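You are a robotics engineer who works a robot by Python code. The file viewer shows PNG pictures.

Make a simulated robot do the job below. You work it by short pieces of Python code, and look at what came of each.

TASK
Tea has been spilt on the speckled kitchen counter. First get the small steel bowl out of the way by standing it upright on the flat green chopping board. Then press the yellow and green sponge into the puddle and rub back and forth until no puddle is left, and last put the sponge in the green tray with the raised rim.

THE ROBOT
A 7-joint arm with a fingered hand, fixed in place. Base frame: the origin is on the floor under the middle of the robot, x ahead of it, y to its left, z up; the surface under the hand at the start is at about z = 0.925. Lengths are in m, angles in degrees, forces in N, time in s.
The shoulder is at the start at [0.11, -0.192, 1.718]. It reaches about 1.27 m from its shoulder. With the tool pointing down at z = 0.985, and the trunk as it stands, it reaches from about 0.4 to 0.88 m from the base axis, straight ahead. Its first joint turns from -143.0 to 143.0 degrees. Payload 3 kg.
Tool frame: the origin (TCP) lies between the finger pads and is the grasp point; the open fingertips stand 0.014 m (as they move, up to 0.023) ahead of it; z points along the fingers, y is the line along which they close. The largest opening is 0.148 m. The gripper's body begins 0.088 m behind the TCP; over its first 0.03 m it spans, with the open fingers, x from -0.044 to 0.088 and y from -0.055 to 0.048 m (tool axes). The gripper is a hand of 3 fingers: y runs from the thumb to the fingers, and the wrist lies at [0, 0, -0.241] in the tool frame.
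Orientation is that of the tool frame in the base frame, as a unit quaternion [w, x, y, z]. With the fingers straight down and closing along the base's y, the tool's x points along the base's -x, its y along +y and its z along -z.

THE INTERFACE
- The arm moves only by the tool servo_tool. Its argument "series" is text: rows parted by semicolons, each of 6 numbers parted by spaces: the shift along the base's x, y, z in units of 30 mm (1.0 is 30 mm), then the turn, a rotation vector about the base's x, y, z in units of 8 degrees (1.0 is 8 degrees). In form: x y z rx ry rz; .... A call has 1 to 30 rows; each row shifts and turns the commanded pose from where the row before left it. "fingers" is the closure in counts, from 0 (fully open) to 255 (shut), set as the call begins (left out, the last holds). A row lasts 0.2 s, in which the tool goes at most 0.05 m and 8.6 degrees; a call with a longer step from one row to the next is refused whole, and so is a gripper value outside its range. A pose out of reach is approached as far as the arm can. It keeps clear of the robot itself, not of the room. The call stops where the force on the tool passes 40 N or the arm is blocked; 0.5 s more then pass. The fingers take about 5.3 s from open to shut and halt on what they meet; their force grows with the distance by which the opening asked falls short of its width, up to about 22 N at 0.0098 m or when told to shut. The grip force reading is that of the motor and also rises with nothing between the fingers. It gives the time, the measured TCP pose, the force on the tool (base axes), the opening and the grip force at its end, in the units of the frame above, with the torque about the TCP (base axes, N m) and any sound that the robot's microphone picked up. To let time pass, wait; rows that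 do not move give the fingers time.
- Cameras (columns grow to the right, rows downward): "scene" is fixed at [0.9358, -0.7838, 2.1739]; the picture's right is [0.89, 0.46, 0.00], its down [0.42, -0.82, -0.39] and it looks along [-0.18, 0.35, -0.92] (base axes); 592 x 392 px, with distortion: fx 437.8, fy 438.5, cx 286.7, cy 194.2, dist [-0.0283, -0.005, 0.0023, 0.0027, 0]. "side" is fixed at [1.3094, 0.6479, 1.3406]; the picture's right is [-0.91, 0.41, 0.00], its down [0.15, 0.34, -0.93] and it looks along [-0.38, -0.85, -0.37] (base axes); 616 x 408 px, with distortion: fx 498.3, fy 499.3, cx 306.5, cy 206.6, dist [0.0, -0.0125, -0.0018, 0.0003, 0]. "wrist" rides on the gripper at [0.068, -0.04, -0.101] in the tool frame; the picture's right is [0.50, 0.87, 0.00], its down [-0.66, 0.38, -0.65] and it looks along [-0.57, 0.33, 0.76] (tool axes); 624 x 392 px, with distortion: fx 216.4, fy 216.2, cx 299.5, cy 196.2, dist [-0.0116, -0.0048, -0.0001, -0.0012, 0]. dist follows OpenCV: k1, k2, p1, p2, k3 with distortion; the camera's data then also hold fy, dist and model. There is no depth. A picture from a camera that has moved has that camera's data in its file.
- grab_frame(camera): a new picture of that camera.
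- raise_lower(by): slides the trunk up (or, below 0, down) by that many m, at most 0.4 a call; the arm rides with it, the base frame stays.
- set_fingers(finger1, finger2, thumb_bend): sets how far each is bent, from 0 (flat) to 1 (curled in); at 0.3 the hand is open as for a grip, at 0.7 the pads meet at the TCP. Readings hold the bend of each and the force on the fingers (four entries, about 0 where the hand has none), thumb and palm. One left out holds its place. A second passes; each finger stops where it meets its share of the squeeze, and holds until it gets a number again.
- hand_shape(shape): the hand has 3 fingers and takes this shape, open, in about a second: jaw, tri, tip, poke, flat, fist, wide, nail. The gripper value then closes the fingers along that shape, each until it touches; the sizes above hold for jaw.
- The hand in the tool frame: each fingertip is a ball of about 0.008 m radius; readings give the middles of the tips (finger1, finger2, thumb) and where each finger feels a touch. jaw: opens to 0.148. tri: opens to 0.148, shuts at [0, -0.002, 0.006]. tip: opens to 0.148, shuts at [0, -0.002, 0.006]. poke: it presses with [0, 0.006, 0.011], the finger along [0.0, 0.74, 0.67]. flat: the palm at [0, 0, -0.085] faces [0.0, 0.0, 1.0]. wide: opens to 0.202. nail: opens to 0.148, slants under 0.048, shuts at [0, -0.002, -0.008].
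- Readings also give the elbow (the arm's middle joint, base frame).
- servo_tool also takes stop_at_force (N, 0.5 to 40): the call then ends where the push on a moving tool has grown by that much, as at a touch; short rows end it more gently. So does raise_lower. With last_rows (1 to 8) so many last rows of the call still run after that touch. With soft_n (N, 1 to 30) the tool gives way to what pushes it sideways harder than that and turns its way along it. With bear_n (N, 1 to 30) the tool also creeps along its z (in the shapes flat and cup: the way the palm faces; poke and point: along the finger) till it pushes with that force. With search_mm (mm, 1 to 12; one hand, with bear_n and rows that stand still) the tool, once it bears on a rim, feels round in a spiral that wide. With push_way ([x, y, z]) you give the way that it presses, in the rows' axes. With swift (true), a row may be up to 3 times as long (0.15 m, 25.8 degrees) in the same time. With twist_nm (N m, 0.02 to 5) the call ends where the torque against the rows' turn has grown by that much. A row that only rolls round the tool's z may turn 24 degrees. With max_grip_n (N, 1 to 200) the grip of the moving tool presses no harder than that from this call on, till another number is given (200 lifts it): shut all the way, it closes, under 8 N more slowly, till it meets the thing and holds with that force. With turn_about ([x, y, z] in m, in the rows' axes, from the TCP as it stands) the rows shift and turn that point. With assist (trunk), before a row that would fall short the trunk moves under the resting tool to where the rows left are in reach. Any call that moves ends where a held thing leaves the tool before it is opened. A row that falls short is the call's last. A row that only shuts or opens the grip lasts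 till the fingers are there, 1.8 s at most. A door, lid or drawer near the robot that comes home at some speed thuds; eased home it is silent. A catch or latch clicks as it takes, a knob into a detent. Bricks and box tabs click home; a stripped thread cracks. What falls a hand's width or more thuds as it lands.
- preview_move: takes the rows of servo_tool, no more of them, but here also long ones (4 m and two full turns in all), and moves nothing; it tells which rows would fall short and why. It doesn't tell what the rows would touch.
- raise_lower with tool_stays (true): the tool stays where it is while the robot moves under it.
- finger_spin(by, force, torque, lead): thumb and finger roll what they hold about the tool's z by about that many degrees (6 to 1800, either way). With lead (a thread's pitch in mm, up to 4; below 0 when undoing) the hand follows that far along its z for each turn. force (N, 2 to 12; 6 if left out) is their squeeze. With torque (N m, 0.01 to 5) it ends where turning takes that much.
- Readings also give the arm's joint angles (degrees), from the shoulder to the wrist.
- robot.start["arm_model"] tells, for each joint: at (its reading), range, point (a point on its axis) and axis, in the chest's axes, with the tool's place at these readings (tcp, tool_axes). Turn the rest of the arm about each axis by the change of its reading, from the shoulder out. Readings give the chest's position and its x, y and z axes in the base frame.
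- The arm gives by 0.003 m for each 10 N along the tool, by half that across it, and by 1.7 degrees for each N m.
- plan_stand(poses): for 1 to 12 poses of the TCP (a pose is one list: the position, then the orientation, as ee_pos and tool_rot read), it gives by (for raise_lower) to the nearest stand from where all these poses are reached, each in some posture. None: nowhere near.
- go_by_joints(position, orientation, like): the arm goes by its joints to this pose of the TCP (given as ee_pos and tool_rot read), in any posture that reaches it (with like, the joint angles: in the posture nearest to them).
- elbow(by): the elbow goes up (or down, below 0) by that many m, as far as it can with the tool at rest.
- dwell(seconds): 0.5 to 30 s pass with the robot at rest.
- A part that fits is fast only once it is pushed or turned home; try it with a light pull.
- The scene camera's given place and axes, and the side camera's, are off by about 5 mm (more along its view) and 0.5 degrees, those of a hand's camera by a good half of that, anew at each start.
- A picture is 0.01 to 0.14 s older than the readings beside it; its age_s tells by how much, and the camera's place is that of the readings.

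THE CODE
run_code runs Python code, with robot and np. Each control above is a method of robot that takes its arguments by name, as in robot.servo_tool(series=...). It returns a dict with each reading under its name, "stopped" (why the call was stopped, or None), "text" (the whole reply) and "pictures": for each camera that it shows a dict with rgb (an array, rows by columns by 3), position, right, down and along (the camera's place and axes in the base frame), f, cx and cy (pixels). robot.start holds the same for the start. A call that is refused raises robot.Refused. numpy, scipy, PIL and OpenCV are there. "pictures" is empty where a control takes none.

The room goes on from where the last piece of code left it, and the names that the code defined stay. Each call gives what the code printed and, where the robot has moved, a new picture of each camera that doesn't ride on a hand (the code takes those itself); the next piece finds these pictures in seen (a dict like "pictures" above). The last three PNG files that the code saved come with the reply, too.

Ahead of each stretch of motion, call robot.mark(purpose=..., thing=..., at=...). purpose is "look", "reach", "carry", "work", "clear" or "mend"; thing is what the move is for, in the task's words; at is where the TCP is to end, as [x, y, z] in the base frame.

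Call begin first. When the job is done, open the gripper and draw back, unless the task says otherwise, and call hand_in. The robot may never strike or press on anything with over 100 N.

Request:
begin()

```text
The code runs in /workdir/runs/start0.
time_s: 0.0
ee_pos: [0.3495, -0.835, 1.1258]
tool_rot: [0.0, 0.0, 1.0, 0.001]
ft_force: [0.8, 0.1, -0.2]
ft_torque: [-0.02, -0.02, 0.02]
gripper_width: 0.1478
grip_force: 0.2
shape: jaw
bend: [0.3, 0.3, 0.3]
finger forces: [0.0, 0.0, 0.0, 0.0, 0.0, 0.1]
fingertips: [[0.0716, 0.0413, 0.0061], [-0.0713, 0.0413, 0.0062], [0.0002, -0.0819, 0.006]]
joint angles: [31.9, 13.5, 34.1, 16.2, -127.0, 39.2, 31.5]
elbow: [0.2147, -0.6116, 1.3775]
trunk travel left (down, up): [-0.836, 0.054]
chest position: [0.0008, -0.0052, 1.6324]
chest axes: [[1.0, -0.0004, -0.0007], [0.0004, 1.0, 0.0029], [0.0007, -0.0029, 1.0]]
at 0 s; pictures: scene, side
```

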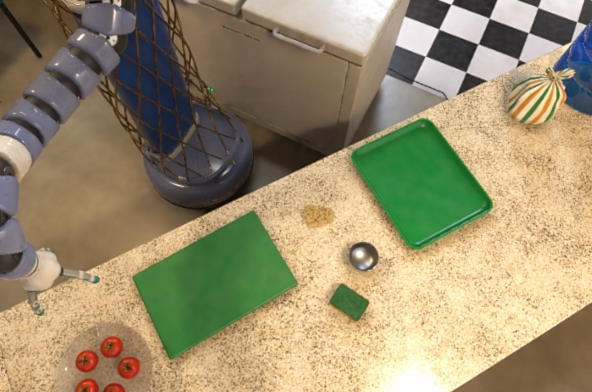

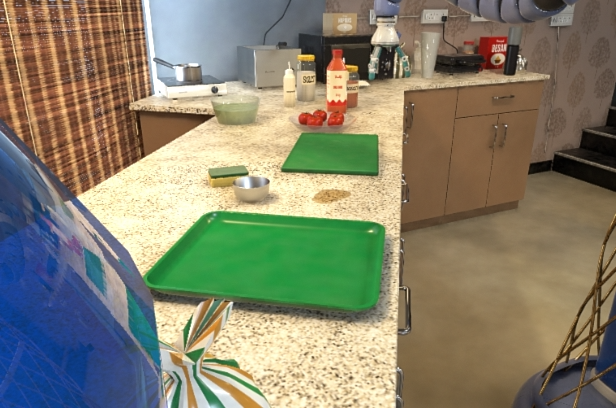

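```python
import cv2, numpy as np
from PIL import Image
print(robot.start.keys())
print({k:(v if k!='pictures' else None) for k,v in robot.start.items() if k!='text'})
P=robot.start['pictures']
for c in P:
    print(c,{k:v for k,v in P[c].items() if k!='rgb'})
def crop(p,box,s,name):
    im=Image.fromarray(np.asarray(p['rgb']).astype(np.uint8)).crop(box)
    im=im.resize((im.width*s,im.height*s),Image.BICUBIC); im.save(name)
crop(P['scene'],(280,180,400,330),7,'a.png')
crop(P['side'],(190,140,370,220),7,'b.png')
```

```text
dict_keys(['stopped', 'text', 'time_s', 'ee_pos', 'tool_rot', 'ft_force', 'ft_torque', 'gripper_width', 'grip_force', 'shape', 'bend', 'finger forces', 'fingertips', 'joint angles', 'elbow', 'trunk travel left (down, up)', 'chest position', 'chest axes', 'pictures', 'arm_model'])
{'stopped': None, 'time_s': 0.0, 'ee_pos': [0.3495, -0.835, 1.1258], 'tool_rot': [0.0, 0.0, 1.0, 0.001], 'ft_force': [0.8, 0.1, -0.2], 'ft_torque': [-0.02, -0.02, 0.02], 'gripper_width': 0.1478, 'grip_force': 0.2, 'shape': 'jaw', 'bend': [0.3, 0.3, 0.3], 'finger forces': [0.0, 0.0, 0.0, 0.0, 0.0, 0.1], 'fingertips': [[0.0716, 0.0413, 0.0061], [-0.0713, 0.0413, 0.0062], [0.0002, -0.0819, 0.006]], 'joint angles': [31.9, 13.5, 34.1, 16.2, -127.0, 39.2, 31.5], 'elbow': [0.2147, -0.6116, 1.3775], 'trunk travel left (down, up)': [-0.836, 0.054], 'chest position': [0.0008, -0.0052, 1.6324], 'chest axes': [[1.0, -0.0004, -0.0007], [0.0004, 1.0, 0.0029], [0.0007, -0.0029, 1.0]], 'pictures': None, 'arm_model': {'at': [31.92, 13.48, 34.1, 16.21, -127.02, 39.24, 31.55], 'range': [[-141.0, 141.0], [-24.0, 37.0], [-36.0, 36.0], [-17.0, 37.0], [-164.0, 164.0], [-39.0, 39.0], [-172.0, 172.0]], 'point': [[0.1088, -0.187, 0.0857], [0.1553, -0.2166, -0.1474], [0.2118, -0.3046, -0.2578], [0.2133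, -0.6071, -0.2541], [0.2501, -0.6669, -0.2168], [0.3486, -0.8275, -0.2619], [0.3487, -0.8278, -0.3219]], 'axis': [[0.0007, -0.0029, -1.0], [-1.5862, -2.5464, 0.0063], [-1.2913, 0.8012, -1.3003], [-2.8319, 0.0204, 2.8249], [0.4627, -0.7522, 0.4692], [2.5569, 1.5691, -0.0059], [0.0006, -0.0048, -1.0]], 'slides': [False, False, False, False, False, False, False], 'tcp': [0.3488, -0.8287, -0.5026], 'tool_axes': [[-1.0, 0.0002, -0.0006], [0.0002, 1.0, -0.0048], [0.0006, -0.0048, -1.0]]}}
scene {'position': array([ 0.9358, -0.7838,  2.1739]), 'right': array([0.8873, 0.4613, 0.    ]), 'down': array([ 0.4243, -0.8162, -0.3921]), 'along': array([-0.1809,  0.3479, -0.9199]), 'f': 437.8, 'cx': 286.7, 'cy': 194.2, 'fy': 438.5, 'dist': array([-0.0283, -0.005 ,  0.0023,  0.0027,  0.    ]), 'model': 'radial', 'age_s': 0.061}
wrist {'position': array([ 0.2812, -0.8741,  1.2245]), 'right': array([-0.5002,  0.8658,  0.0021]), 'down': array([0.6557, 0.3772, 0.654 ]), 'along': array([ 0.5654,  0.3285, -0.7565]), 'f': 216.4, 'cx': 299.5, 'cy': 196.2, 'fy': 216.2, 'dist': array([-0.0116, -0.0048, -0.0001, -0.0012,  0.    ]), 'model': 'radial', 'age_s': 0.033}
side {'position': array([1.3094, 0.6479, 1.3406]), 'right': array([-0.9121,  0.41  ,  0.    ]), 'down': array([ 0.1532,  0.3408, -0.9276]), 'along': array([-0.3803, -0.846 , -0.3736]), 'f': 498.3, 'cx': 306.5, 'cy': 206.6, 'fy': 499.3, 'dist': array([ 0.    , -0.0125, -0.0018,  0.0003,  0.    ]), 'model': 'radial', 'age_s': 0.09}
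at 0 s; pictures: a.png, b.png
```

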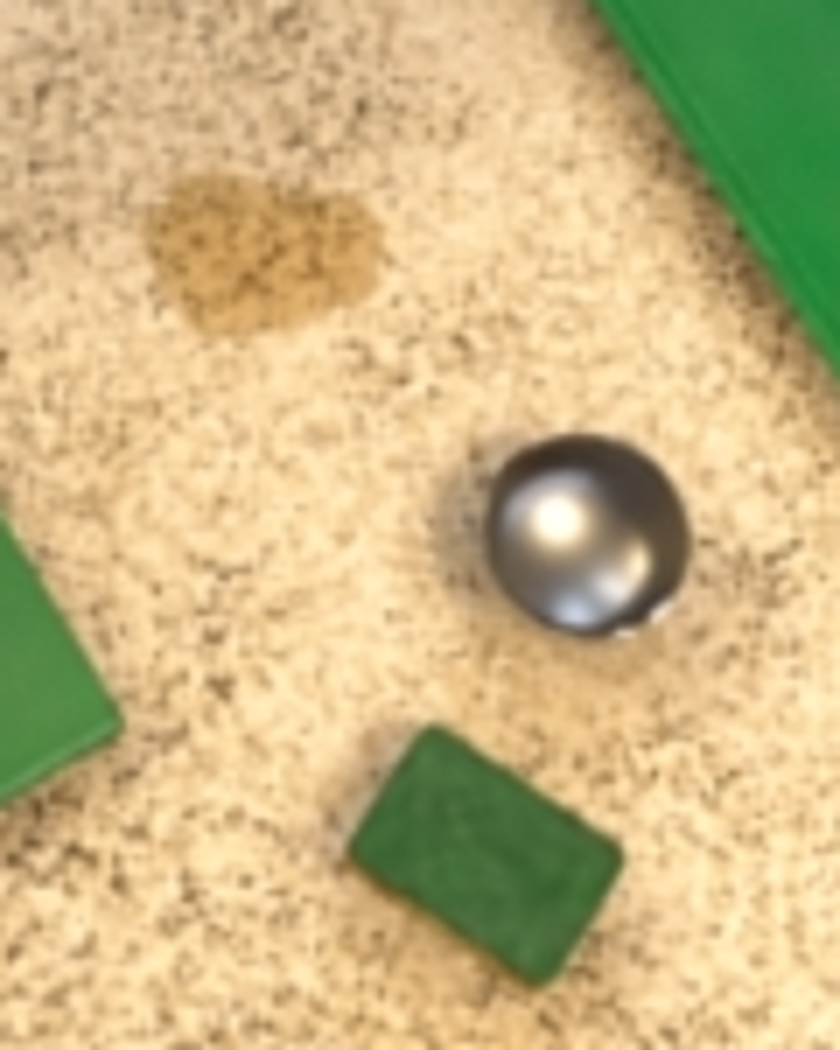

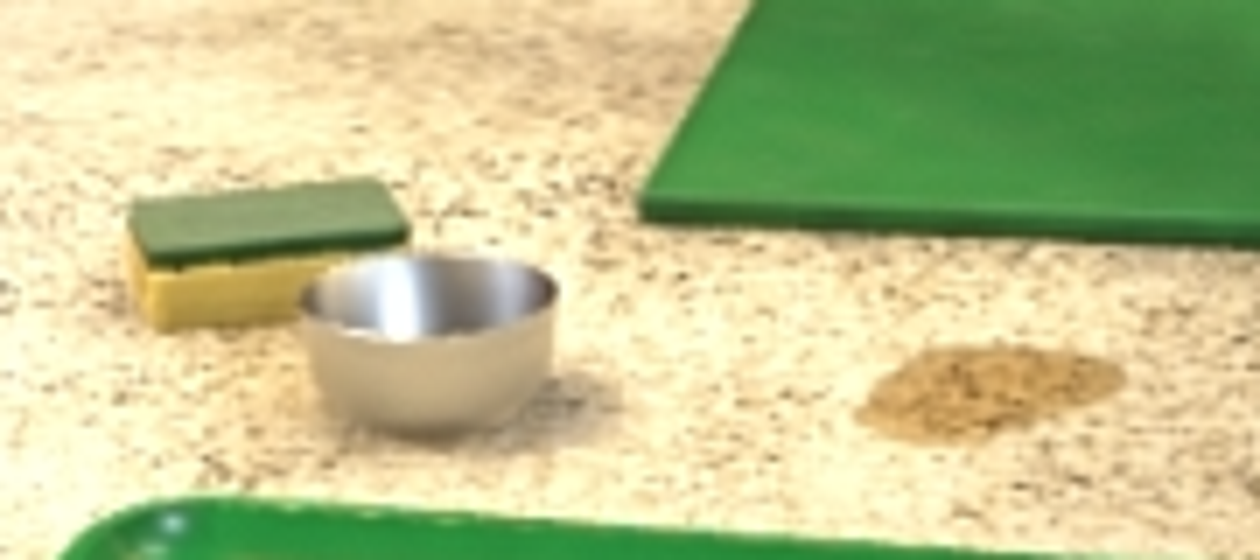

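```python
def K(p): return np.array([[p['f'],0,p['cx']],[0,p.get('fy',p['f']),p['cy']],[0,0,1]])
def Rm(p): return np.array([p['right'],p['down'],p['along']])
def ray(p,uv):
    n=cv2.undistortPoints(np.array([[uv]],float),K(p),np.array(p['dist'],float))[0,0]
    d=Rm(p).T@np.array([n[0],n[1],1]); return np.array(p['position']),d/np.linalg.norm(d)
def onz(p,uv,z):
    o,d=ray(p,uv); return o+d*(z-o[2])/d[2]
def proj(p,X):
    X=np.atleast_2d(np.array(X,float)); Xc=(X-np.array(p['position']))@Rm(p).T
    return cv2.projectPoints(Xc,np.zeros(3),np.zeros(3),K(p),np.array(p['dist'],float))[0][:,0]
def tri(obs):
    A=np.zeros((3,3));b=np.zeros(3);L=[]
    for p,uv in obs:
        o,d=ray(p,uv);M=np.eye(3)-np.outer(d,d);A+=M;b+=M@o;L.append((o,M))
    X=np.linalg.solve(A,b); return X.round(4),[round(float(np.linalg.norm(M@(X-o))),4) for o,M in L]
np.set_printoptions(precision=4,suppress=True,linewidth=160)
sc,sd=P['scene'],P['side']
A=lambda x,y:(280+(x+.5)/7-.5,180+(y+.5)/7-.5)
B=lambda x,y:(190+(x+.5)/7-.5,140+(y+.5)/7-.5)
print('bowl rim',tri([(sc,A(588,535)),(sd,B(429,296))]))
print('puddle',tri([(sc,A(262,254)),(sd,B(985,392))]))
for a,b in [((432,720),(382,177)),((628,855),(412,228)),((542,990),(148,255)),((345,852),(128,203))]:
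    print('sponge',tri([(sc,A(*a)),(sd,B(*b))]), onz(sc,A(*a),0.955))
print('board corner',tri([(sc,A(122,722)),(sd,B(640,200))]))
for uv in [(254,211),(297,282),(170,356),(134,276)]: print('board',onz(sc,uv,0.937))
for uv in [(281.5,168),(378,171),(377,135),(302,133)]: print('board side',onz(sd,uv,0.937))
for uv in [(350,153),(426,117),(495,207),(415,251)]: print('tray',onz(sc,uv,0.945))
for uv in [(207,211),(386,223),(378,310),(140,285)]: print('tray side',onz(sd,uv,0.945))
for a in [(145,235),(200,175),(290,195),(350,195),(385,250),(350,305),(230,338),(180,310)]: print('pud',onz(sc,A(*a),0.925))
for b in [(857,412),(930,347),(1040,345),(1128,375),(1050,415),(960,443)]: print('pud side',onz(sd,B(*b),0.925))
for a in [(486,535),(690,535),(588,433),(588,637)]: print('rim',onz(sc,A(*a),0.965))
Image.fromarray(P['wrist']['rgb']).resize((1248,784)).save('w.png')
Image.fromarray(P['scene']['rgb']).resize((1776,1176),Image.BICUBIC).save('s.png')
Image.fromarray(P['side']['rgb']).resize((1848,1224),Image.BICUBIC).save('d.png')
```

```text
bowl rim (array([ 0.9798, -0.3949,  0.9645]), [0.0013, 0.0013])
puddle (array([ 0.8057, -0.333 ,  0.9254]), [0.0011, 0.0011])
sponge (array([ 0.959 , -0.4957,  0.9746]), [0.0055, 0.0055]) [ 0.954  -0.4894  0.955 ]
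sponge (array([ 1.0019, -0.4906,  0.9614]), [0.0437, 0.0437]) [ 1.0442 -0.5021  0.955 ]
sponge (array([ 1.036 , -0.5609,  0.9357]), [0.0006, 0.0006]) [ 1.0351 -0.5645  0.955 ]
sponge (array([ 0.9921, -0.5622,  0.9542]), [0.0478, 0.0478]) [ 0.9454 -0.5522  0.955 ]
board corner (array([ 0.8458, -0.5445,  0.9373]), [0.0023, 0.0023])
board [ 0.6302 -0.4105  0.937 ]
board [ 0.8426 -0.5418  0.937 ]
board [ 0.6315 -0.8751  0.937 ]
board [ 0.4214 -0.7426  0.937 ]
board side [ 0.8464 -0.5457  0.937 ]
board side [ 0.6243 -0.4171  0.937 ]
board side [ 0.4188 -0.7552  0.937 ]
board side [ 0.6373 -0.8848  0.937 ]
tray [ 0.807  -0.0999  0.945 ]
tray [0.9746 0.1399 0.945 ]
tray [ 1.2718 -0.0652  0.945 ]
tray [ 1.1054 -0.3059  0.945 ]
tray side [ 1.1055 -0.3103  0.945 ]
tray side [ 0.7996 -0.1053  0.945 ]
tray side [0.9742 0.1471 0.945 ]
tray side [ 1.2705 -0.0597  0.945 ]
pud [ 0.7558 -0.3479  0.925 ]
pud [ 0.7645 -0.3118  0.925 ]
pud [ 0.8036 -0.302   0.925 ]
pud [ 0.8268 -0.2899  0.925 ]
pud [ 0.8512 -0.3061  0.925 ]
pud [ 0.8485 -0.3359  0.925 ]
pud [ 0.8093 -0.3731  0.925 ]
pud [ 0.7846 -0.3717  0.925 ]
pud side [ 0.8539 -0.3343  0.925 ]
pud side [ 0.8041 -0.3812  0.925 ]
pud side [ 0.7681 -0.3672  0.925 ]
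pud side [ 0.7546 -0.3282  0.925 ]
pud side [ 0.7966 -0.3055  0.925 ]
pud side [ 0.8351 -0.2951  0.925 ]
rim [ 0.942  -0.4137  0.965 ]
rim [ 1.0152 -0.3756  0.965 ]
rim [ 0.9614 -0.3553  0.965 ]
rim [ 0.9952 -0.4329  0.965 ]
at 0 s; pictures: w.png, s.png, d.png
```

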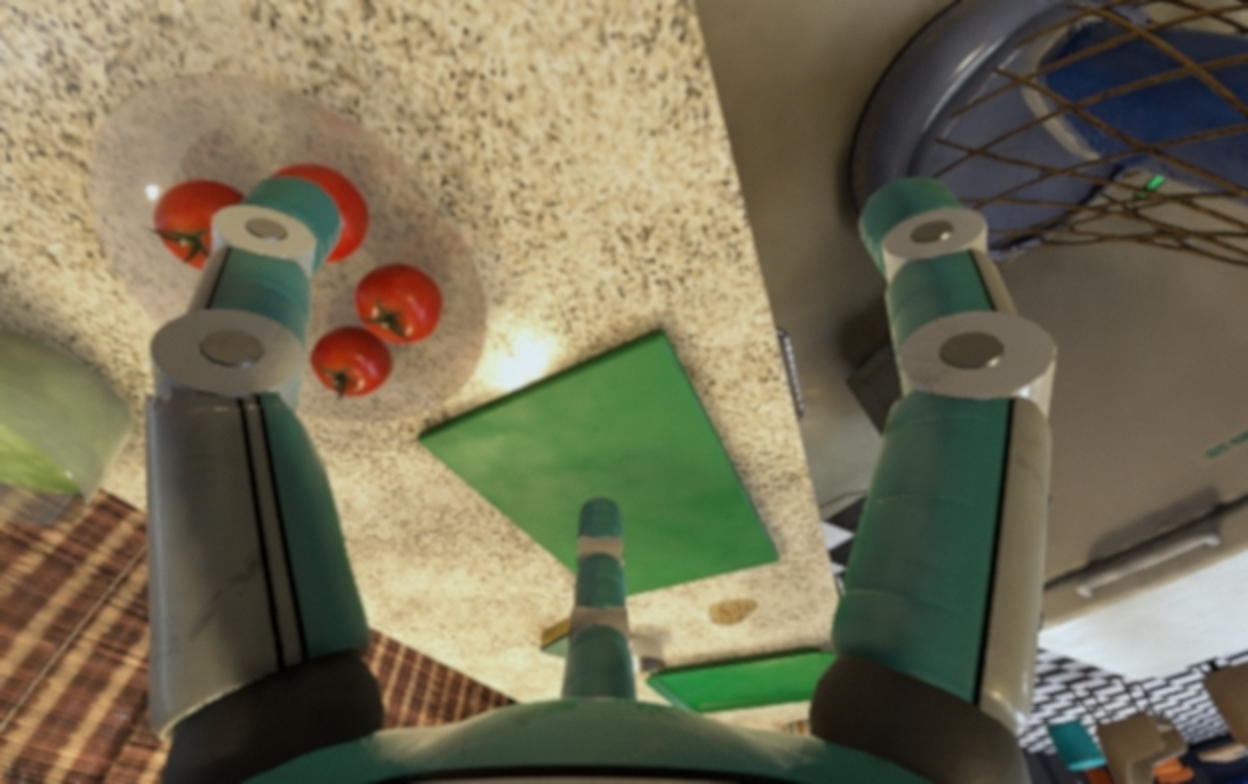

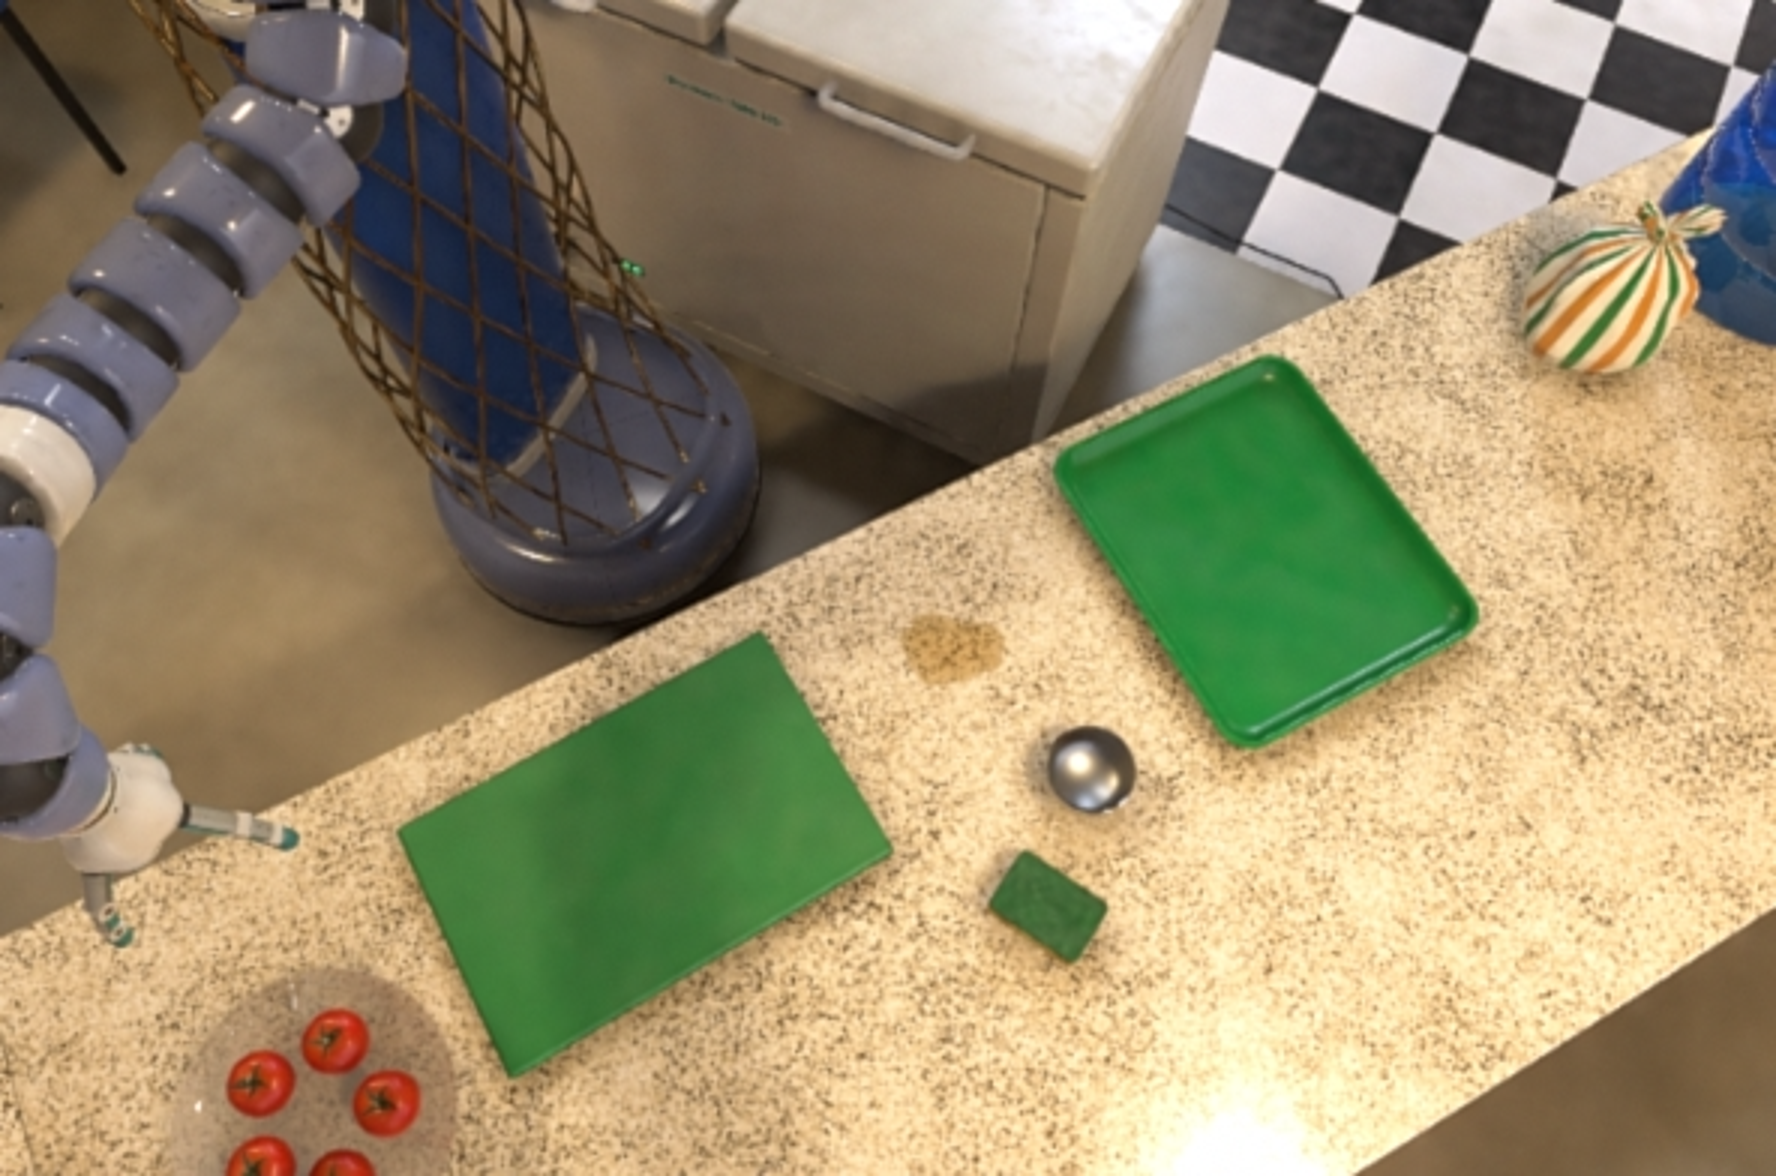

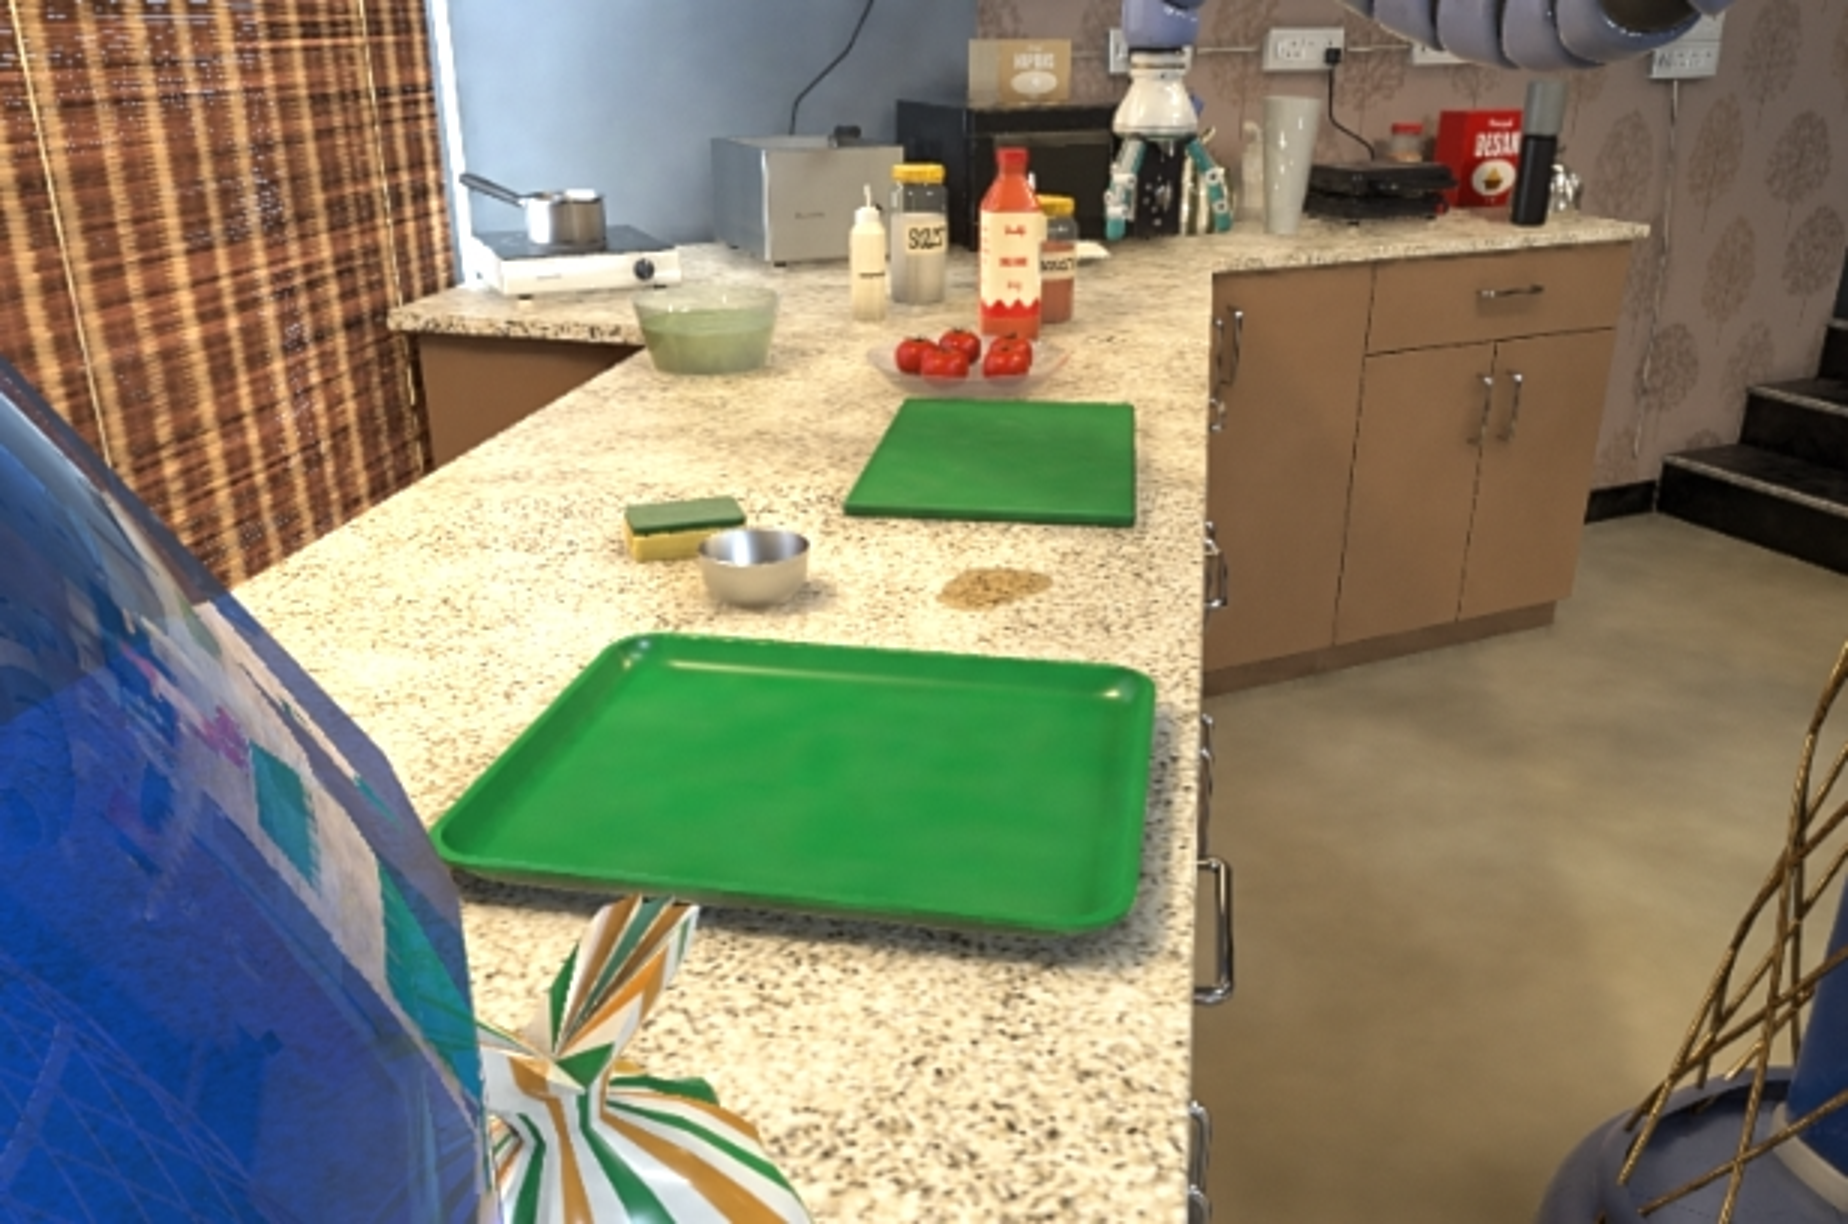

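```python
for a,b in [((432,720),(412,228)),((628,855),(148,255)),((542,990),(128,203)),((345,852),(382,177))]:
    print('sponge',tri([(sc,A(*a)),(sd,B(*b))]))
print(onz(sd,B(158,332),0.925))
from scipy.spatial.transform import Rotation as Ro
R0=Ro.from_quat([0,1,0,0])
def Q(R): q=R.as_quat(); return [float(q[3]),float(q[0]),float(q[1]),float(q[2])]
def RQ(q): return Ro.from_quat([q[1],q[2],q[3],q[0]])
def yawR(y): return Ro.from_euler('z',y,degrees=True)*R0
pts={'bowl':(0.98,-0.395,0.96),'bowl_up':(0.98,-0.395,1.06),'board':(0.68,-0.61,0.972),'board_up':(0.68,-0.61,1.06),'sp':(0.998,-0.503,0.955),'sp_up':(0.998,-0.503,1.05),'pud':(0.74,-0.31,0.955),'pud2':(0.87,-0.31,0.955),'tray':(1.0,-0.06,0.96),'tray_up':(1.0,-0.06,1.08)}
for y in (-8,):
    for k,p in pts.items():
        print(y,k,robot.plan_stand(poses=[list(p)+Q(yawR(y))])['text'])
    print(robot.plan_stand(poses=[list(p)+Q(yawR(y)) for p in pts.values()]))
```

```text
sponge (array([ 0.9551, -0.4901,  0.9564]), [0.0012, 0.0012])
sponge (array([ 1.0464, -0.5026,  0.9549]), [0.0022, 0.0022])
sponge (array([ 1.0377, -0.5651,  0.9546]), [0.0026, 0.0026])
sponge (array([ 0.9464, -0.5528,  0.9565]), [0.0011, 0.0011])
[ 1.0462 -0.5068  0.925 ]
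-8 bowl by: None
-8 bowl_up by: None
-8 board by: -0.1
-8 board_up by: 0.0
-8 sp by: None
-8 sp_up by: None
-8 pud by: 0.0
-8 pud2 by: -0.3
-8 tray by: None
-8 tray_up by: None
{'stopped': None, 'text': 'by: None', 'by': None, 'pictures': {}}
at 0 s; pictures: scene, side
```

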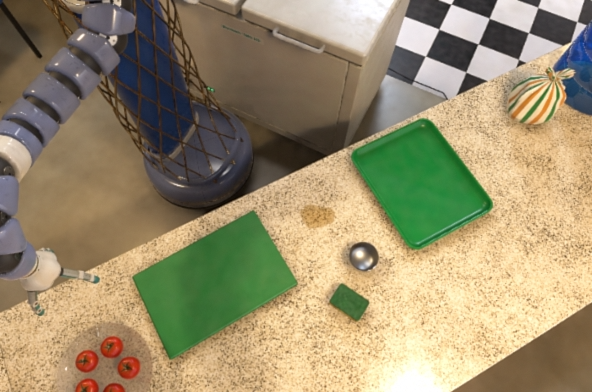

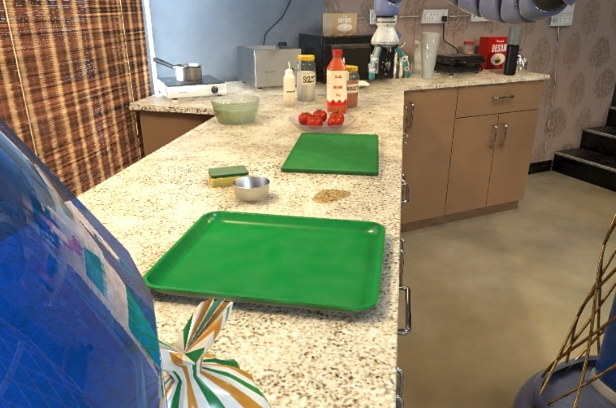

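```python
import time
def leanR(yaw,tilt,az):
    # fingers lean outward toward azimuth az
    a=np.radians(az); ax=np.array([np.sin(a),-np.cos(a),0])
    return Ro.from_rotvec(ax*np.radians(tilt))*yawR(yaw)
print(leanR(-8,20,-8).as_matrix())
t=time.time()
for k in ['bowl','bowl_up','sp','sp_up','tray','tray_up']:
    p=pts[k]; az=np.degrees(np.arctan2(p[1]+0.192,p[0]-0.11))
    print(k,round(az),[(tl,robot.plan_stand(poses=[list(p)+Q(leanR(-8,tl,az))])['by']) for tl in (4,8,12,16,20,25,30)])
print(time.time()-t)
```

```text
[[-0.9305  0.1392  0.3387]
 [ 0.1308  0.9903 -0.0476]
 [-0.342   0.     -0.9397]]
bowl -13 [(4, None), (8, None), (12, -0.5), (16, -0.5), (20, -0.4), (25, -0.3), (30, -0.3)]
bowl_up -13 [(4, None), (8, None), (12, -0.4), (16, -0.4), (20, -0.3), (25, -0.2), (30, -0.2)]
sp -19 [(4, None), (8, None), (12, None), (16, None), (20, -0.4), (25, -0.5), (30, -0.5)]
sp_up -19 [(4, None), (8, None), (12, None), (16, None), (20, -0.3), (25, -0.4), (30, -0.4)]
tray 8 [(4, None), (8, None), (12, -0.4), (16, -0.5), (20, -0.5), (25, -0.4), (30, -0.3)]
tray_up 8 [(4, None), (8, None), (12, -0.3), (16, -0.3), (20, -0.3), (25, -0.3), (30, -0.2)]
4.104244232177734
at 0 s; pictures: scene, side
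```

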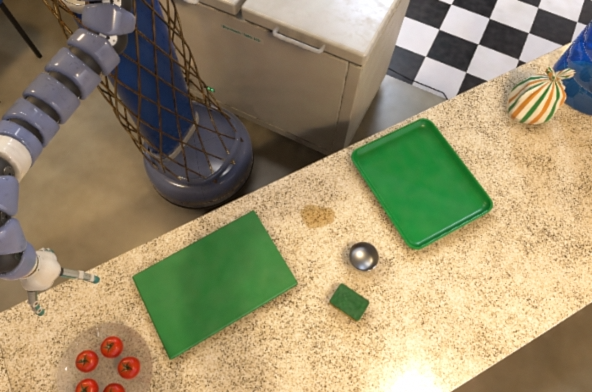

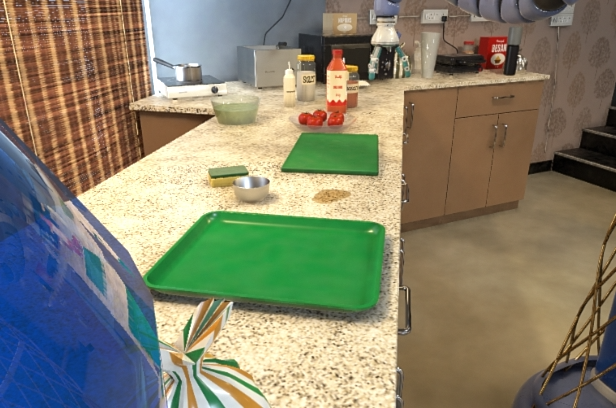

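```python
E=[onz(sc,(x/3,y/3),0.925) for x,y in [(0,938),(600,645),(1040,440),(1340,298),(1700,130)]]
print(np.array(E))
def rows_to(p0,Ra,p1,Rb,n):
    d=(np.array(p1)-np.array(p0))/n/0.03; r=np.degrees((Rb*Ra.inv()).as_rotvec())/n/8
    return [np.r_[d,r] for _ in range(n)]
def ser(rows): return '; '.join(' '.join('%.4f'%v for v in r) for r in rows)
st=robot.start
r=robot.preview_move(series=ser(rows_to(st['ee_pos'],RQ(st['tool_rot']),(0.95,-0.39,1.06),leanR(-8,22,-13),20)))
print(r)
for k in ['bowl','sp']:
    p=pts[k]; az=np.degrees(np.arctan2(p[1]+0.192,p[0]-0.11))
    print(k,round(az),[(tl,robot.plan_stand(poses=[list(p)+Q(leanR(-8,tl,az))])['by']) for tl in (10,14,17,18,19,20,21,22,23,24,28,35,40,45,50,60)])
```

```text
[[ 0.136  -1.0077  0.925 ]
 [ 0.4874 -0.4942  0.925 ]
 [ 0.7857 -0.0725  0.925 ]
 [ 1.0135  0.2558  0.925 ]
 [ 1.327   0.705   0.925 ]]
{'stopped': None, 'text': 'every row is in reach\nfingertips at the last pose, as now bent (base frame): [[0.893, -0.339, 1.026], [1.023, -0.357, 1.079], [0.94, -0.469, 1.057]]', 'every row is in reach': '', 'fingertips at the last pose, as now bent (base frame)': [[0.893, -0.339, 1.026], [1.023, -0.357, 1.079], [0.94, -0.469, 1.057]], 'pictures': {}}
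bowl -13 [(10, -0.4), (14, -0.5), (17, -0.5), (18, -0.5), (19, -0.4), (20, -0.4), (21, -0.4), (22, -0.4), (23, -0.4), (24, -0.4), (28, -0.3), (35, -0.3), (40, -0.3), (45, -0.2), (50, -0.2), (60, -0.2)]
sp -19 [(10, None), (14, None), (17, None), (18, None), (19, -0.4), (20, -0.4), (21, -0.5), (22, -0.5), (23, -0.5), (24, -0.5), (28, -0.5), (35, -0.4), (40, -0.4), (45, -0.3), (50, -0.3), (60, -0.3)]
at 0 s; pictures: scene, side
```

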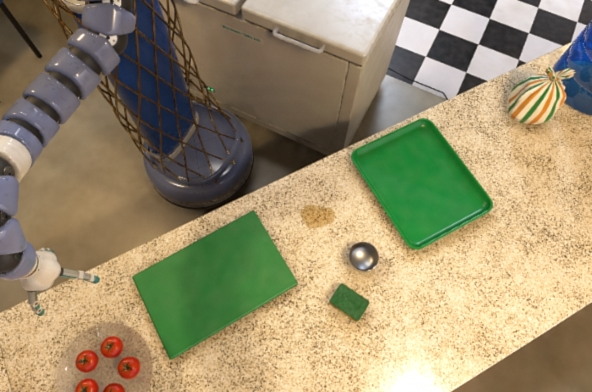

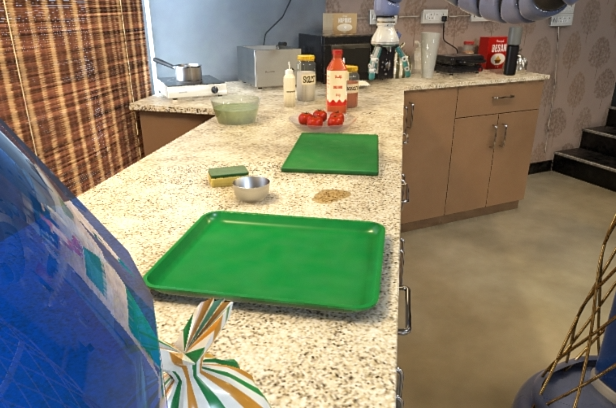

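```python
def prev(wps,p0=None,Ra=None,n=8):
    p=st['ee_pos'] if p0 is None else p0; R=RQ(st['tool_rot']) if Ra is None else Ra
    rows=[]
    for w in wps:
        rows+=rows_to(p,R,w[0],w[1],w[2] if len(w)>2 else n); p,R=w[0],w[1]
    return robot.preview_move(series=ser(rows))['text']
for k in ['bowl','sp']:
    p=np.array(pts[k]); az=np.degrees(np.arctan2(p[1]+0.192,p[0]-0.11))
    for tl in (0,5,10,15,20,25,30):
        R=leanR(-8,tl,az)
        print(k,tl,prev([(p+[0,0,0.08],R,20),(p,R,4)]).split('fingertips')[0])
```

```text
bowl 0 would fall short: row 16, 17, 18, 19, 20, 22, 23, 24 (row 16: joint 5 at its end (1 is at the shoulder); short by 0.039 m and 0.0 degrees; no clear posture reaches the last pose from here; it does with the tool turned by [-4.0, -30.0, 0.0] degrees about the base axes; with assist the robot looks for a place from which the rows are in reach)

bowl 5 would fall short: row 17, 18, 19, 20, 21, 22, 23, 24 (row 17: joint 5 at its end (1 is at the shoulder); short by 0.037 m and 0.0 degrees; no clear posture reaches the last pose from here; it does with the tool turned by [-4.0, -30.0, 0.0] degrees about the base axes; with assist the robot looks for a place from which the rows are in reach)

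bowl 10 would fall short: row 18, 19, 20, 21, 22, 23, 24 (row 18: joint 5 at its end (1 is at the shoulder); short by 0.038 m and 1.0 degrees; the last pose is in reach with the trunk moved by -0.25 m; with assist the robot looks for a place from which the rows are in reach)

bowl 15 would fall short: row 19, 20, 21, 22, 23, 24 (row 19: joint 5 at its end (1 is at the shoulder); short by 0.036 m and 1.0 degrees; the last pose is in reach with the trunk moved by -0.15 m; with assist the robot looks for a place from which the rows are in reach)

bowl 20 would fall short: row 20, 21, 22, 23, 24 (row 20: joint 5 at its end (1 is at the shoulder); short by 0.034 m and 1.0 degrees; the last pose is in reach with the trunk moved by -0.05 m; with assist the robot looks for a place from which the rows are in reach)

bowl 25 would fall short: row 21, 22, 23, 24 (row 21: joint 5 at its end (1 is at the shoulder); short by 0.01 m and 0.0 degrees; the last pose is in reach with the trunk moved by -0.05 m; with assist the robot looks for a place from which the rows are in reach)

bowl 30 every row is in reach

sp 0 would fall short: row 13, 14, 15, 16, 17, 18, 19, 20, 22, 23, 24 (row 13: joint 5 at its end (1 is at the shoulder); short by 0.022 m and 0.0 degrees; no clear posture reaches the last pose from here; with assist the robot looks for a place from which the rows are in reach)

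sp 5 would fall short: row 14, 15, 16, 17, 18, 19, 20, 21, 22, 23, 24 (row 14: joint 5 at its end (1 is at the shoulder); short by 0.018 m and 0.0 degrees; no clear posture reaches the last pose from here; with assist the robot looks for a place from which the rows are in reach)

sp 10 would fall short: row 15, 16, 17, 18, 19, 20, 21, 22, 23, 24 (row 15: joint 5 at its end (1 is at the shoulder); short by 0.012 m and 0.0 degrees; no clear posture reaches the last pose from here; with assist the robot looks for a place from which the rows are in reach)

sp 15 would fall short: row 16, 17, 18, 19, 20, 21, 22, 23, 24 (row 16: joint 5 at its end (1 is at the shoulder); short by 0.009 m and 0.0 degrees; no clear posture reaches the last pose from here; with assist the robot looks for a place from which the rows are in reach)

sp 20 would fall short: row 17, 18, 19, 20, 21, 22, 23, 24 (row 17: joint 5 at its end (1 is at the shoulder); short by 0.003 m and 0.0 degrees; the last pose is in reach with the trunk moved by -0.25 m; with assist the robot looks for a place from which the rows are in reach)

sp 25 would fall short: row 19, 20, 21, 22, 23, 24 (row 19: joint 5 at its end (1 is at the shoulder); short by 0.038 m and 1.0 degrees; the last pose is in reach with the trunk moved by -0.15 m; with assist the robot looks for a place from which the rows are in reach)

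sp 30 would fall short: row 20, 21, 22, 23, 24 (row 20: joint 5 at its end (1 is at the shoulder); short by 0.036 m and 1.0 degrees; the last pose is in reach with the trunk moved by -0.1 m; with assist the robot looks for a place from which the rows are in reach)
at 0 s; pictures: scene, side
```

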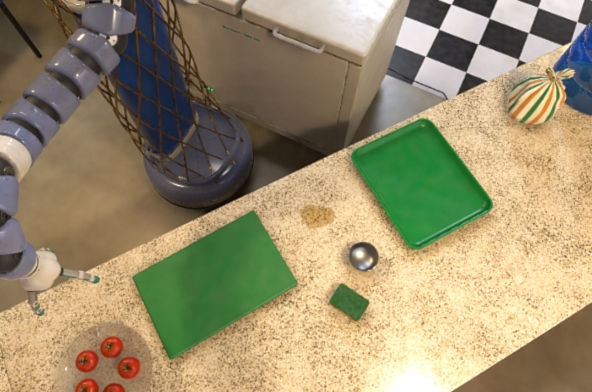

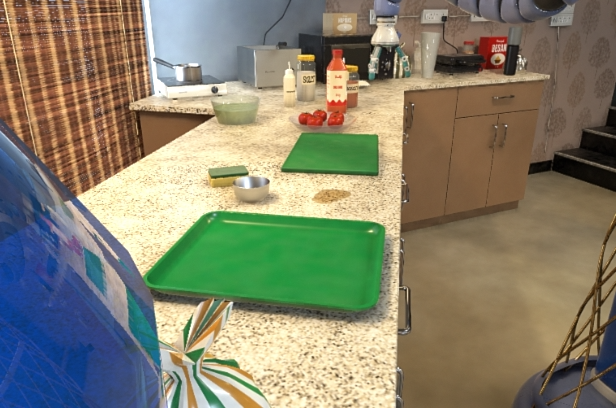

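```python
p_s=np.array(st['ee_pos']);R_s=RQ(st['tool_rot'])
import re
def short(t):
    t=t.split('\nfingertips')[0]
    if t.startswith('every'): return 'ok'
    m=re.search(r'row ([\d, ]+) \((.*?); short by ([\d.]+) m and ([\d.]+)',t)
    return (m.group(1),m.group(2)[7:30],m.group(3)) if m else t
for D in (0.25,0.3,0.35,0.4):
  for k,tls,az in [('bowl',(6,8,10,12,14),-13),('sp',(14,16,18,20,22),-8)]:
    p=np.array(pts[k])+[0,0,D]
    out=[]
    for tl in tls:
        R=leanR(-8,tl,az)
        out.append((tl,short(prev([(p_s+[0,0,D],R_s,6),(p+[0,0,0.08],R,18),(p,R,4)]))))
    print(D,k,out)
```

```text
0.25 bowl [(6, ('1, 2, 3, 4, 5, 6, 21, 22, 23, 24, 26, 27, 28', 'joint 3, 6 at its end (', '0.023')), (8, ('1, 2, 3, 4, 5, 6, 22, 23, 24, 26, 27, 28', 'joint 3, 6 at its end (', '0.023')), (10, ('1, 2, 3, 4, 5, 6, 22, 23, 24, 26, 28', 'joint 3, 6 at its end (', '0.023')), (12, ('1, 2, 3, 4, 5, 6, 22, 23, 24, 26, 27, 28', 'joint 3, 6 at its end (', '0.023')), (14, ('1, 2, 3, 4, 5, 6, 23, 24, 26, 27, 28', 'joint 3, 6 at its end (', '0.023'))]
0.25 sp [(14, ('1, 2, 3, 4, 5, 6, 21, 22, 23, 24, 26, 27, 28', 'joint 3, 6 at its end (', '0.023')), (16, ('1, 2, 3, 4, 5, 6, 22, 23, 24, 26, 27, 28', 'joint 3, 6 at its end (', '0.023')), (18, ('1, 2, 3, 4, 5, 6, 22, 23, 24, 25, 26, 27, 28', 'joint 3, 6 at its end (', '0.023')), (20, ('1, 2, 3, 4, 5, 6, 22, 23, 24, 25, 26, 27, 28', 'joint 3, 6 at its end (', '0.023')), (22, ('1, 2, 3, 4, 5, 6, 23, 24, 25, 26, 27, 28', 'joint 3, 6 at its end (', '0.023'))]
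0.3 bowl [(6, ('1, 2, 3, 4, 5, 6, 21, 22, 23, 24, 26, 27, 28', 'joint 3, 6 at its end (', '0.031')), (8, ('1, 2, 3, 4, 5, 6, 22, 23, 24, 26, 27, 28', 'joint 3, 6 at its end (', '0.031')), (10, ('1, 2, 3, 4, 5, 6, 22, 23, 24, 26, 27, 28', 'joint 3, 6 at its end (', '0.031')), (12, ('1, 2, 3, 4, 5, 6, 22, 23, 24, 26, 27, 28', 'joint 3, 6 at its end (', '0.031')), (14, ('1, 2, 3, 4, 5, 6, 23, 24, 25, 26, 27, 28', 'joint 3, 6 at its end (', '0.031'))]
0.3 sp [(14, ('1, 2, 3, 4, 5, 6, 21, 22, 23, 24, 26, 27, 28', 'joint 3, 6 at its end (', '0.031')), (16, ('1, 2, 3, 4, 5, 6, 21, 22, 23, 24, 26, 27, 28', 'joint 3, 6 at its end (', '0.031')), (18, ('1, 2, 3, 4, 5, 6, 22, 23, 24, 25, 26, 27, 28', 'joint 3, 6 at its end (', '0.031')), (20, ('1, 2, 3, 4, 5, 6, 22, 23, 24, 25, 26, 27, 28', 'joint 3, 6 at its end (', '0.031')), (22, ('1, 2, 3, 4, 5, 6, 23, 24, 25, 26, 27, 28', 'joint 3, 6 at its end (', '0.031'))]
0.35 bowl [(6, ('1, 2, 3, 4, 5, 6, 7, 8, 9, 10, 11, 12, 13, 14, 15, 16, 17, 18, 19, 20, 21, 22, 23, 24, 25, 26, 27, 28', 'joint 3, 6 at its end (', '0.04')), (8, ('1, 2, 3, 4, 5, 6, 7, 8, 9, 10, 11, 12, 13, 14, 15, 16, 17, 18, 19, 20, 21, 22, 23, 24, 25, 26, 27, 28', 'joint 3, 6 at its end (', '0.04')), (10, ('1, 2, 3, 4, 5, 6, 7, 8, 9, 10, 11, 12, 13, 14, 15, 16, 17, 18, 19, 20, 21, 22, 23, 24, 25, 26, 27, 28', 'joint 3, 6 at its end (', '0.04')), (12, ('1, 2, 3, 4, 5, 6, 7, 8, 9, 10, 11, 12, 13, 14, 15, 16, 17, 18, 19, 20, 21, 22, 23, 24, 25, 26, 27, 28', 'joint 3, 6 at its end (', '0.04')), (14, ('1, 2, 3, 4, 5, 6, 7, 8, 9, 10, 11, 12, 13, 14, 15, 16, 17, 18, 19, 20, 21, 22, 23, 24, 25, 26, 27, 28', 'joint 3, 6 at its end (', '0.04'))]
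0.35 sp [(14, ('1, 2, 3, 4, 5, 6, 7, 8, 9, 10, 11, 12, 13, 14, 15, 16, 17, 18, 19, 20, 21, 22, 23, 24, 25, 26, 27, 28', 'joint 3, 6 at its end (', '0.04')), (16, ('1, 2, 3, 4, 5, 6, 7, 8, 9, 10, 11, 12, 13, 14, 15, 16, 17, 18, 19, 20, 21, 22, 23, 24, 25, 26, 27, 28', 'joint 3, 6 at its end (', '0.04')), (18, ('1, 2, 3, 4, 5, 6, 7, 8, 9, 10, 11, 12, 13, 14, 15, 16, 17, 18, 19, 20, 21, 22, 23, 24, 25, 26, 27, 28', 'joint 3, 6 at its end (', '0.04')), (20, ('1, 2, 3, 4, 5, 6, 7, 8, 9, 10, 11, 12, 13, 14, 15, 16, 17, 18, 19, 20, 21, 22, 23, 24, 25, 26, 27, 28', 'joint 3, 6 at its end (', '0.04')), (22, ('1, 2, 3, 4, 5, 6, 7, 8, 9, 10, 11, 12, 13, 14, 15, 16, 17, 18, 19, 20, 21, 22, 23, 24, 25, 26, 27, 28', 'joint 3, 6 at its end (', '0.04'))]
0.4 bowl [(6, ('1, 2, 3, 4, 5, 6, 7, 8, 9, 10, 11, 12, 13, 14, 15, 16, 17, 18, 19, 20, 21, 22, 23, 24, 25, 26, 27, 28', 'joint 3, 6 at its end (', '0.048')), (8, ('1, 2, 3, 4, 5, 6, 7, 8, 9, 10, 11, 12, 13, 14, 15, 16, 17, 18, 19, 20, 21, 22, 23, 24, 25, 26, 27, 28', 'joint 3, 6 at its end (', '0.048')), (10, ('1, 2, 3, 4, 5, 6, 7, 8, 9, 10, 11, 12, 13, 14, 15, 16, 17, 18, 19, 20, 21, 22, 23, 24, 25, 26, 27, 28', 'joint 3, 6 at its end (', '0.048')), (12, ('1, 2, 3, 4, 5, 6, 7, 8, 9, 10, 11, 12, 13, 14, 15, 16, 17, 18, 19, 20, 21, 22, 23, 24, 25, 26, 27, 28', 'joint 3, 6 at its end (', '0.048')), (14, ('1, 2, 3, 4, 5, 6, 7, 8, 9, 10, 11, 12, 13, 14, 15, 16, 17, 18, 19, 20, 21, 22, 23, 24, 25, 26, 27, 28', 'joint 3, 6 at its end (', '0.048'))]
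0.4 sp [(14, ('1, 2, 3, 4, 5, 6, 7, 8, 9, 10, 11, 12, 13, 14, 15, 16, 17, 18, 19, 20, 21, 22, 23, 24, 25, 26, 27, 28', 'joint 3, 6 at its end (', '0.048')), (16, ('1, 2, 3, 4, 5, 6, 7, 8, 9, 10, 11, 12, 13, 14, 15, 16, 17, 18, 19, 20, 21, 22, 23, 24, 25, 26, 27, 28', 'joint 3, 6 at its end (', '0.048')), (18, ('1, 2, 3, 4, 5, 6, 7, 8, 9, 10, 11, 12, 13, 14, 15, 16, 17, 18, 19, 20, 21, 22, 23, 24, 25, 26, 27, 28', 'joint 3, 6 at its end (', '0.048')), (20, ('1, 2, 3, 4, 5, 6, 7, 8, 9, 10, 11, 12, 13, 14, 15, 16, 17, 18, 19, 20, 21, 22, 23, 24, 25, 26, 27, 28', 'joint 3, 6 at its end (', '0.048')), (22, ('1, 2, 3, 4, 5, 6, 7, 8, 9, 10, 11, 12, 13, 14, 15, 16, 17, 18, 19, 20, 21, 22, 23, 24, 25, 26, 27, 28', 'joint 3, 6 at its end (', '0.048'))]
at 0 s; pictures: scene, side
```

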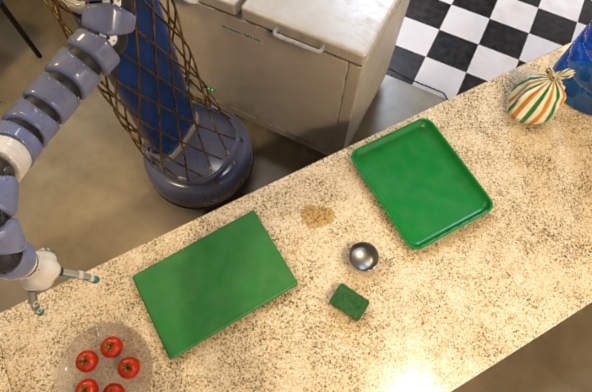

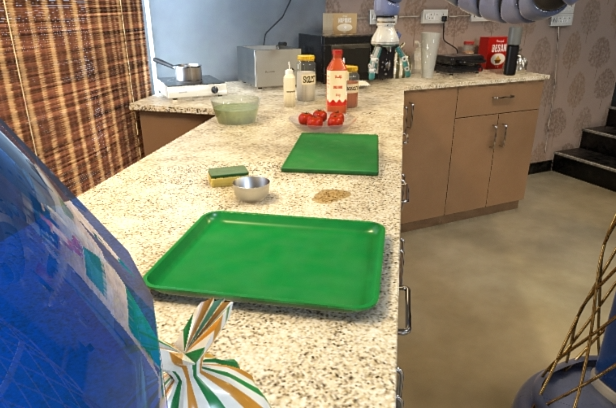

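```python
sh=np.array([0.11,-0.192])
def maxreach(D,tl,az,z=0.96,laz=None,r0=0.82):
    u=np.array([np.cos(np.radians(az)),np.sin(np.radians(az))]); R=leanR(-8,tl,az if laz is None else laz)
    t=prev([(np.r_[sh+u*0.76,1.12],R,6),(np.r_[sh+u*r0,z+D],R,4),(np.r_[sh+u*(r0+0.2),z+D],R,20)])
    s=short(t)
    if s=='ok': return 'ok'
    rws=[int(x) for x in s[0].split(',')]; late=[x for x in rws if x>10]
    return (round(r0+(late[0]-11)*0.01,2) if late else 'ok', [x for x in rws if x<=10], s[1][:12])
print(np.linalg.norm(np.array(pts['bowl'][:2])-sh),np.linalg.norm(np.array(pts['sp'][:2])-sh))
for D in (0.1,0.2,0.25,0.3,0.35,0.4):
    print(D,[(tl,maxreach(D,tl,-19)) for tl in (10,15,20,25)])
```

```text
0.8933694644434631 0.9408852214802823
0.1 [(10, (0.82, [], ' joint 5 at ')), (15, (0.85, [], ' joint 5 at ')), (20, (0.87, [], ' joint 5 at ')), (25, (0.9, [], ' joint 5 at '))]
0.2 [(10, (0.83, [], ' joint 5 at ')), (15, (0.86, [], ' joint 5 at ')), (20, (0.88, [], ' joint 5 at ')), (25, (0.91, [], ' joint 5 at '))]
0.25 [(10, (0.83, [], ' joint 5 at ')), (15, (0.86, [], ' joint 5 at ')), (20, (0.88, [], ' joint 5 at ')), (25, (0.91, [], ' joint 5 at '))]
0.3 [(10, (0.82, [], ' joint 5, 6 ')), (15, (0.85, [], ' joint 5 at ')), (20, (0.88, [], ' joint 5 at ')), (25, (0.9, [], ' joint 5 at '))]
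0.35 [(10, (0.82, [10], ' joint 5, 6 ')), (15, (0.84, [], ' joint 5, 6 ')), (20, (0.87, [], ' joint 5 at ')), (25, (0.9, [], ' joint 5 at '))]
0.4 [(10, (0.82, [10], ' joint 5, 6 ')), (15, (0.83, [], ' joint 5, 6 ')), (20, (0.86, [], ' joint 5, 6 ')), (25, (0.89, [], ' joint 5 at '))]
at 0 s; pictures: scene, side
```

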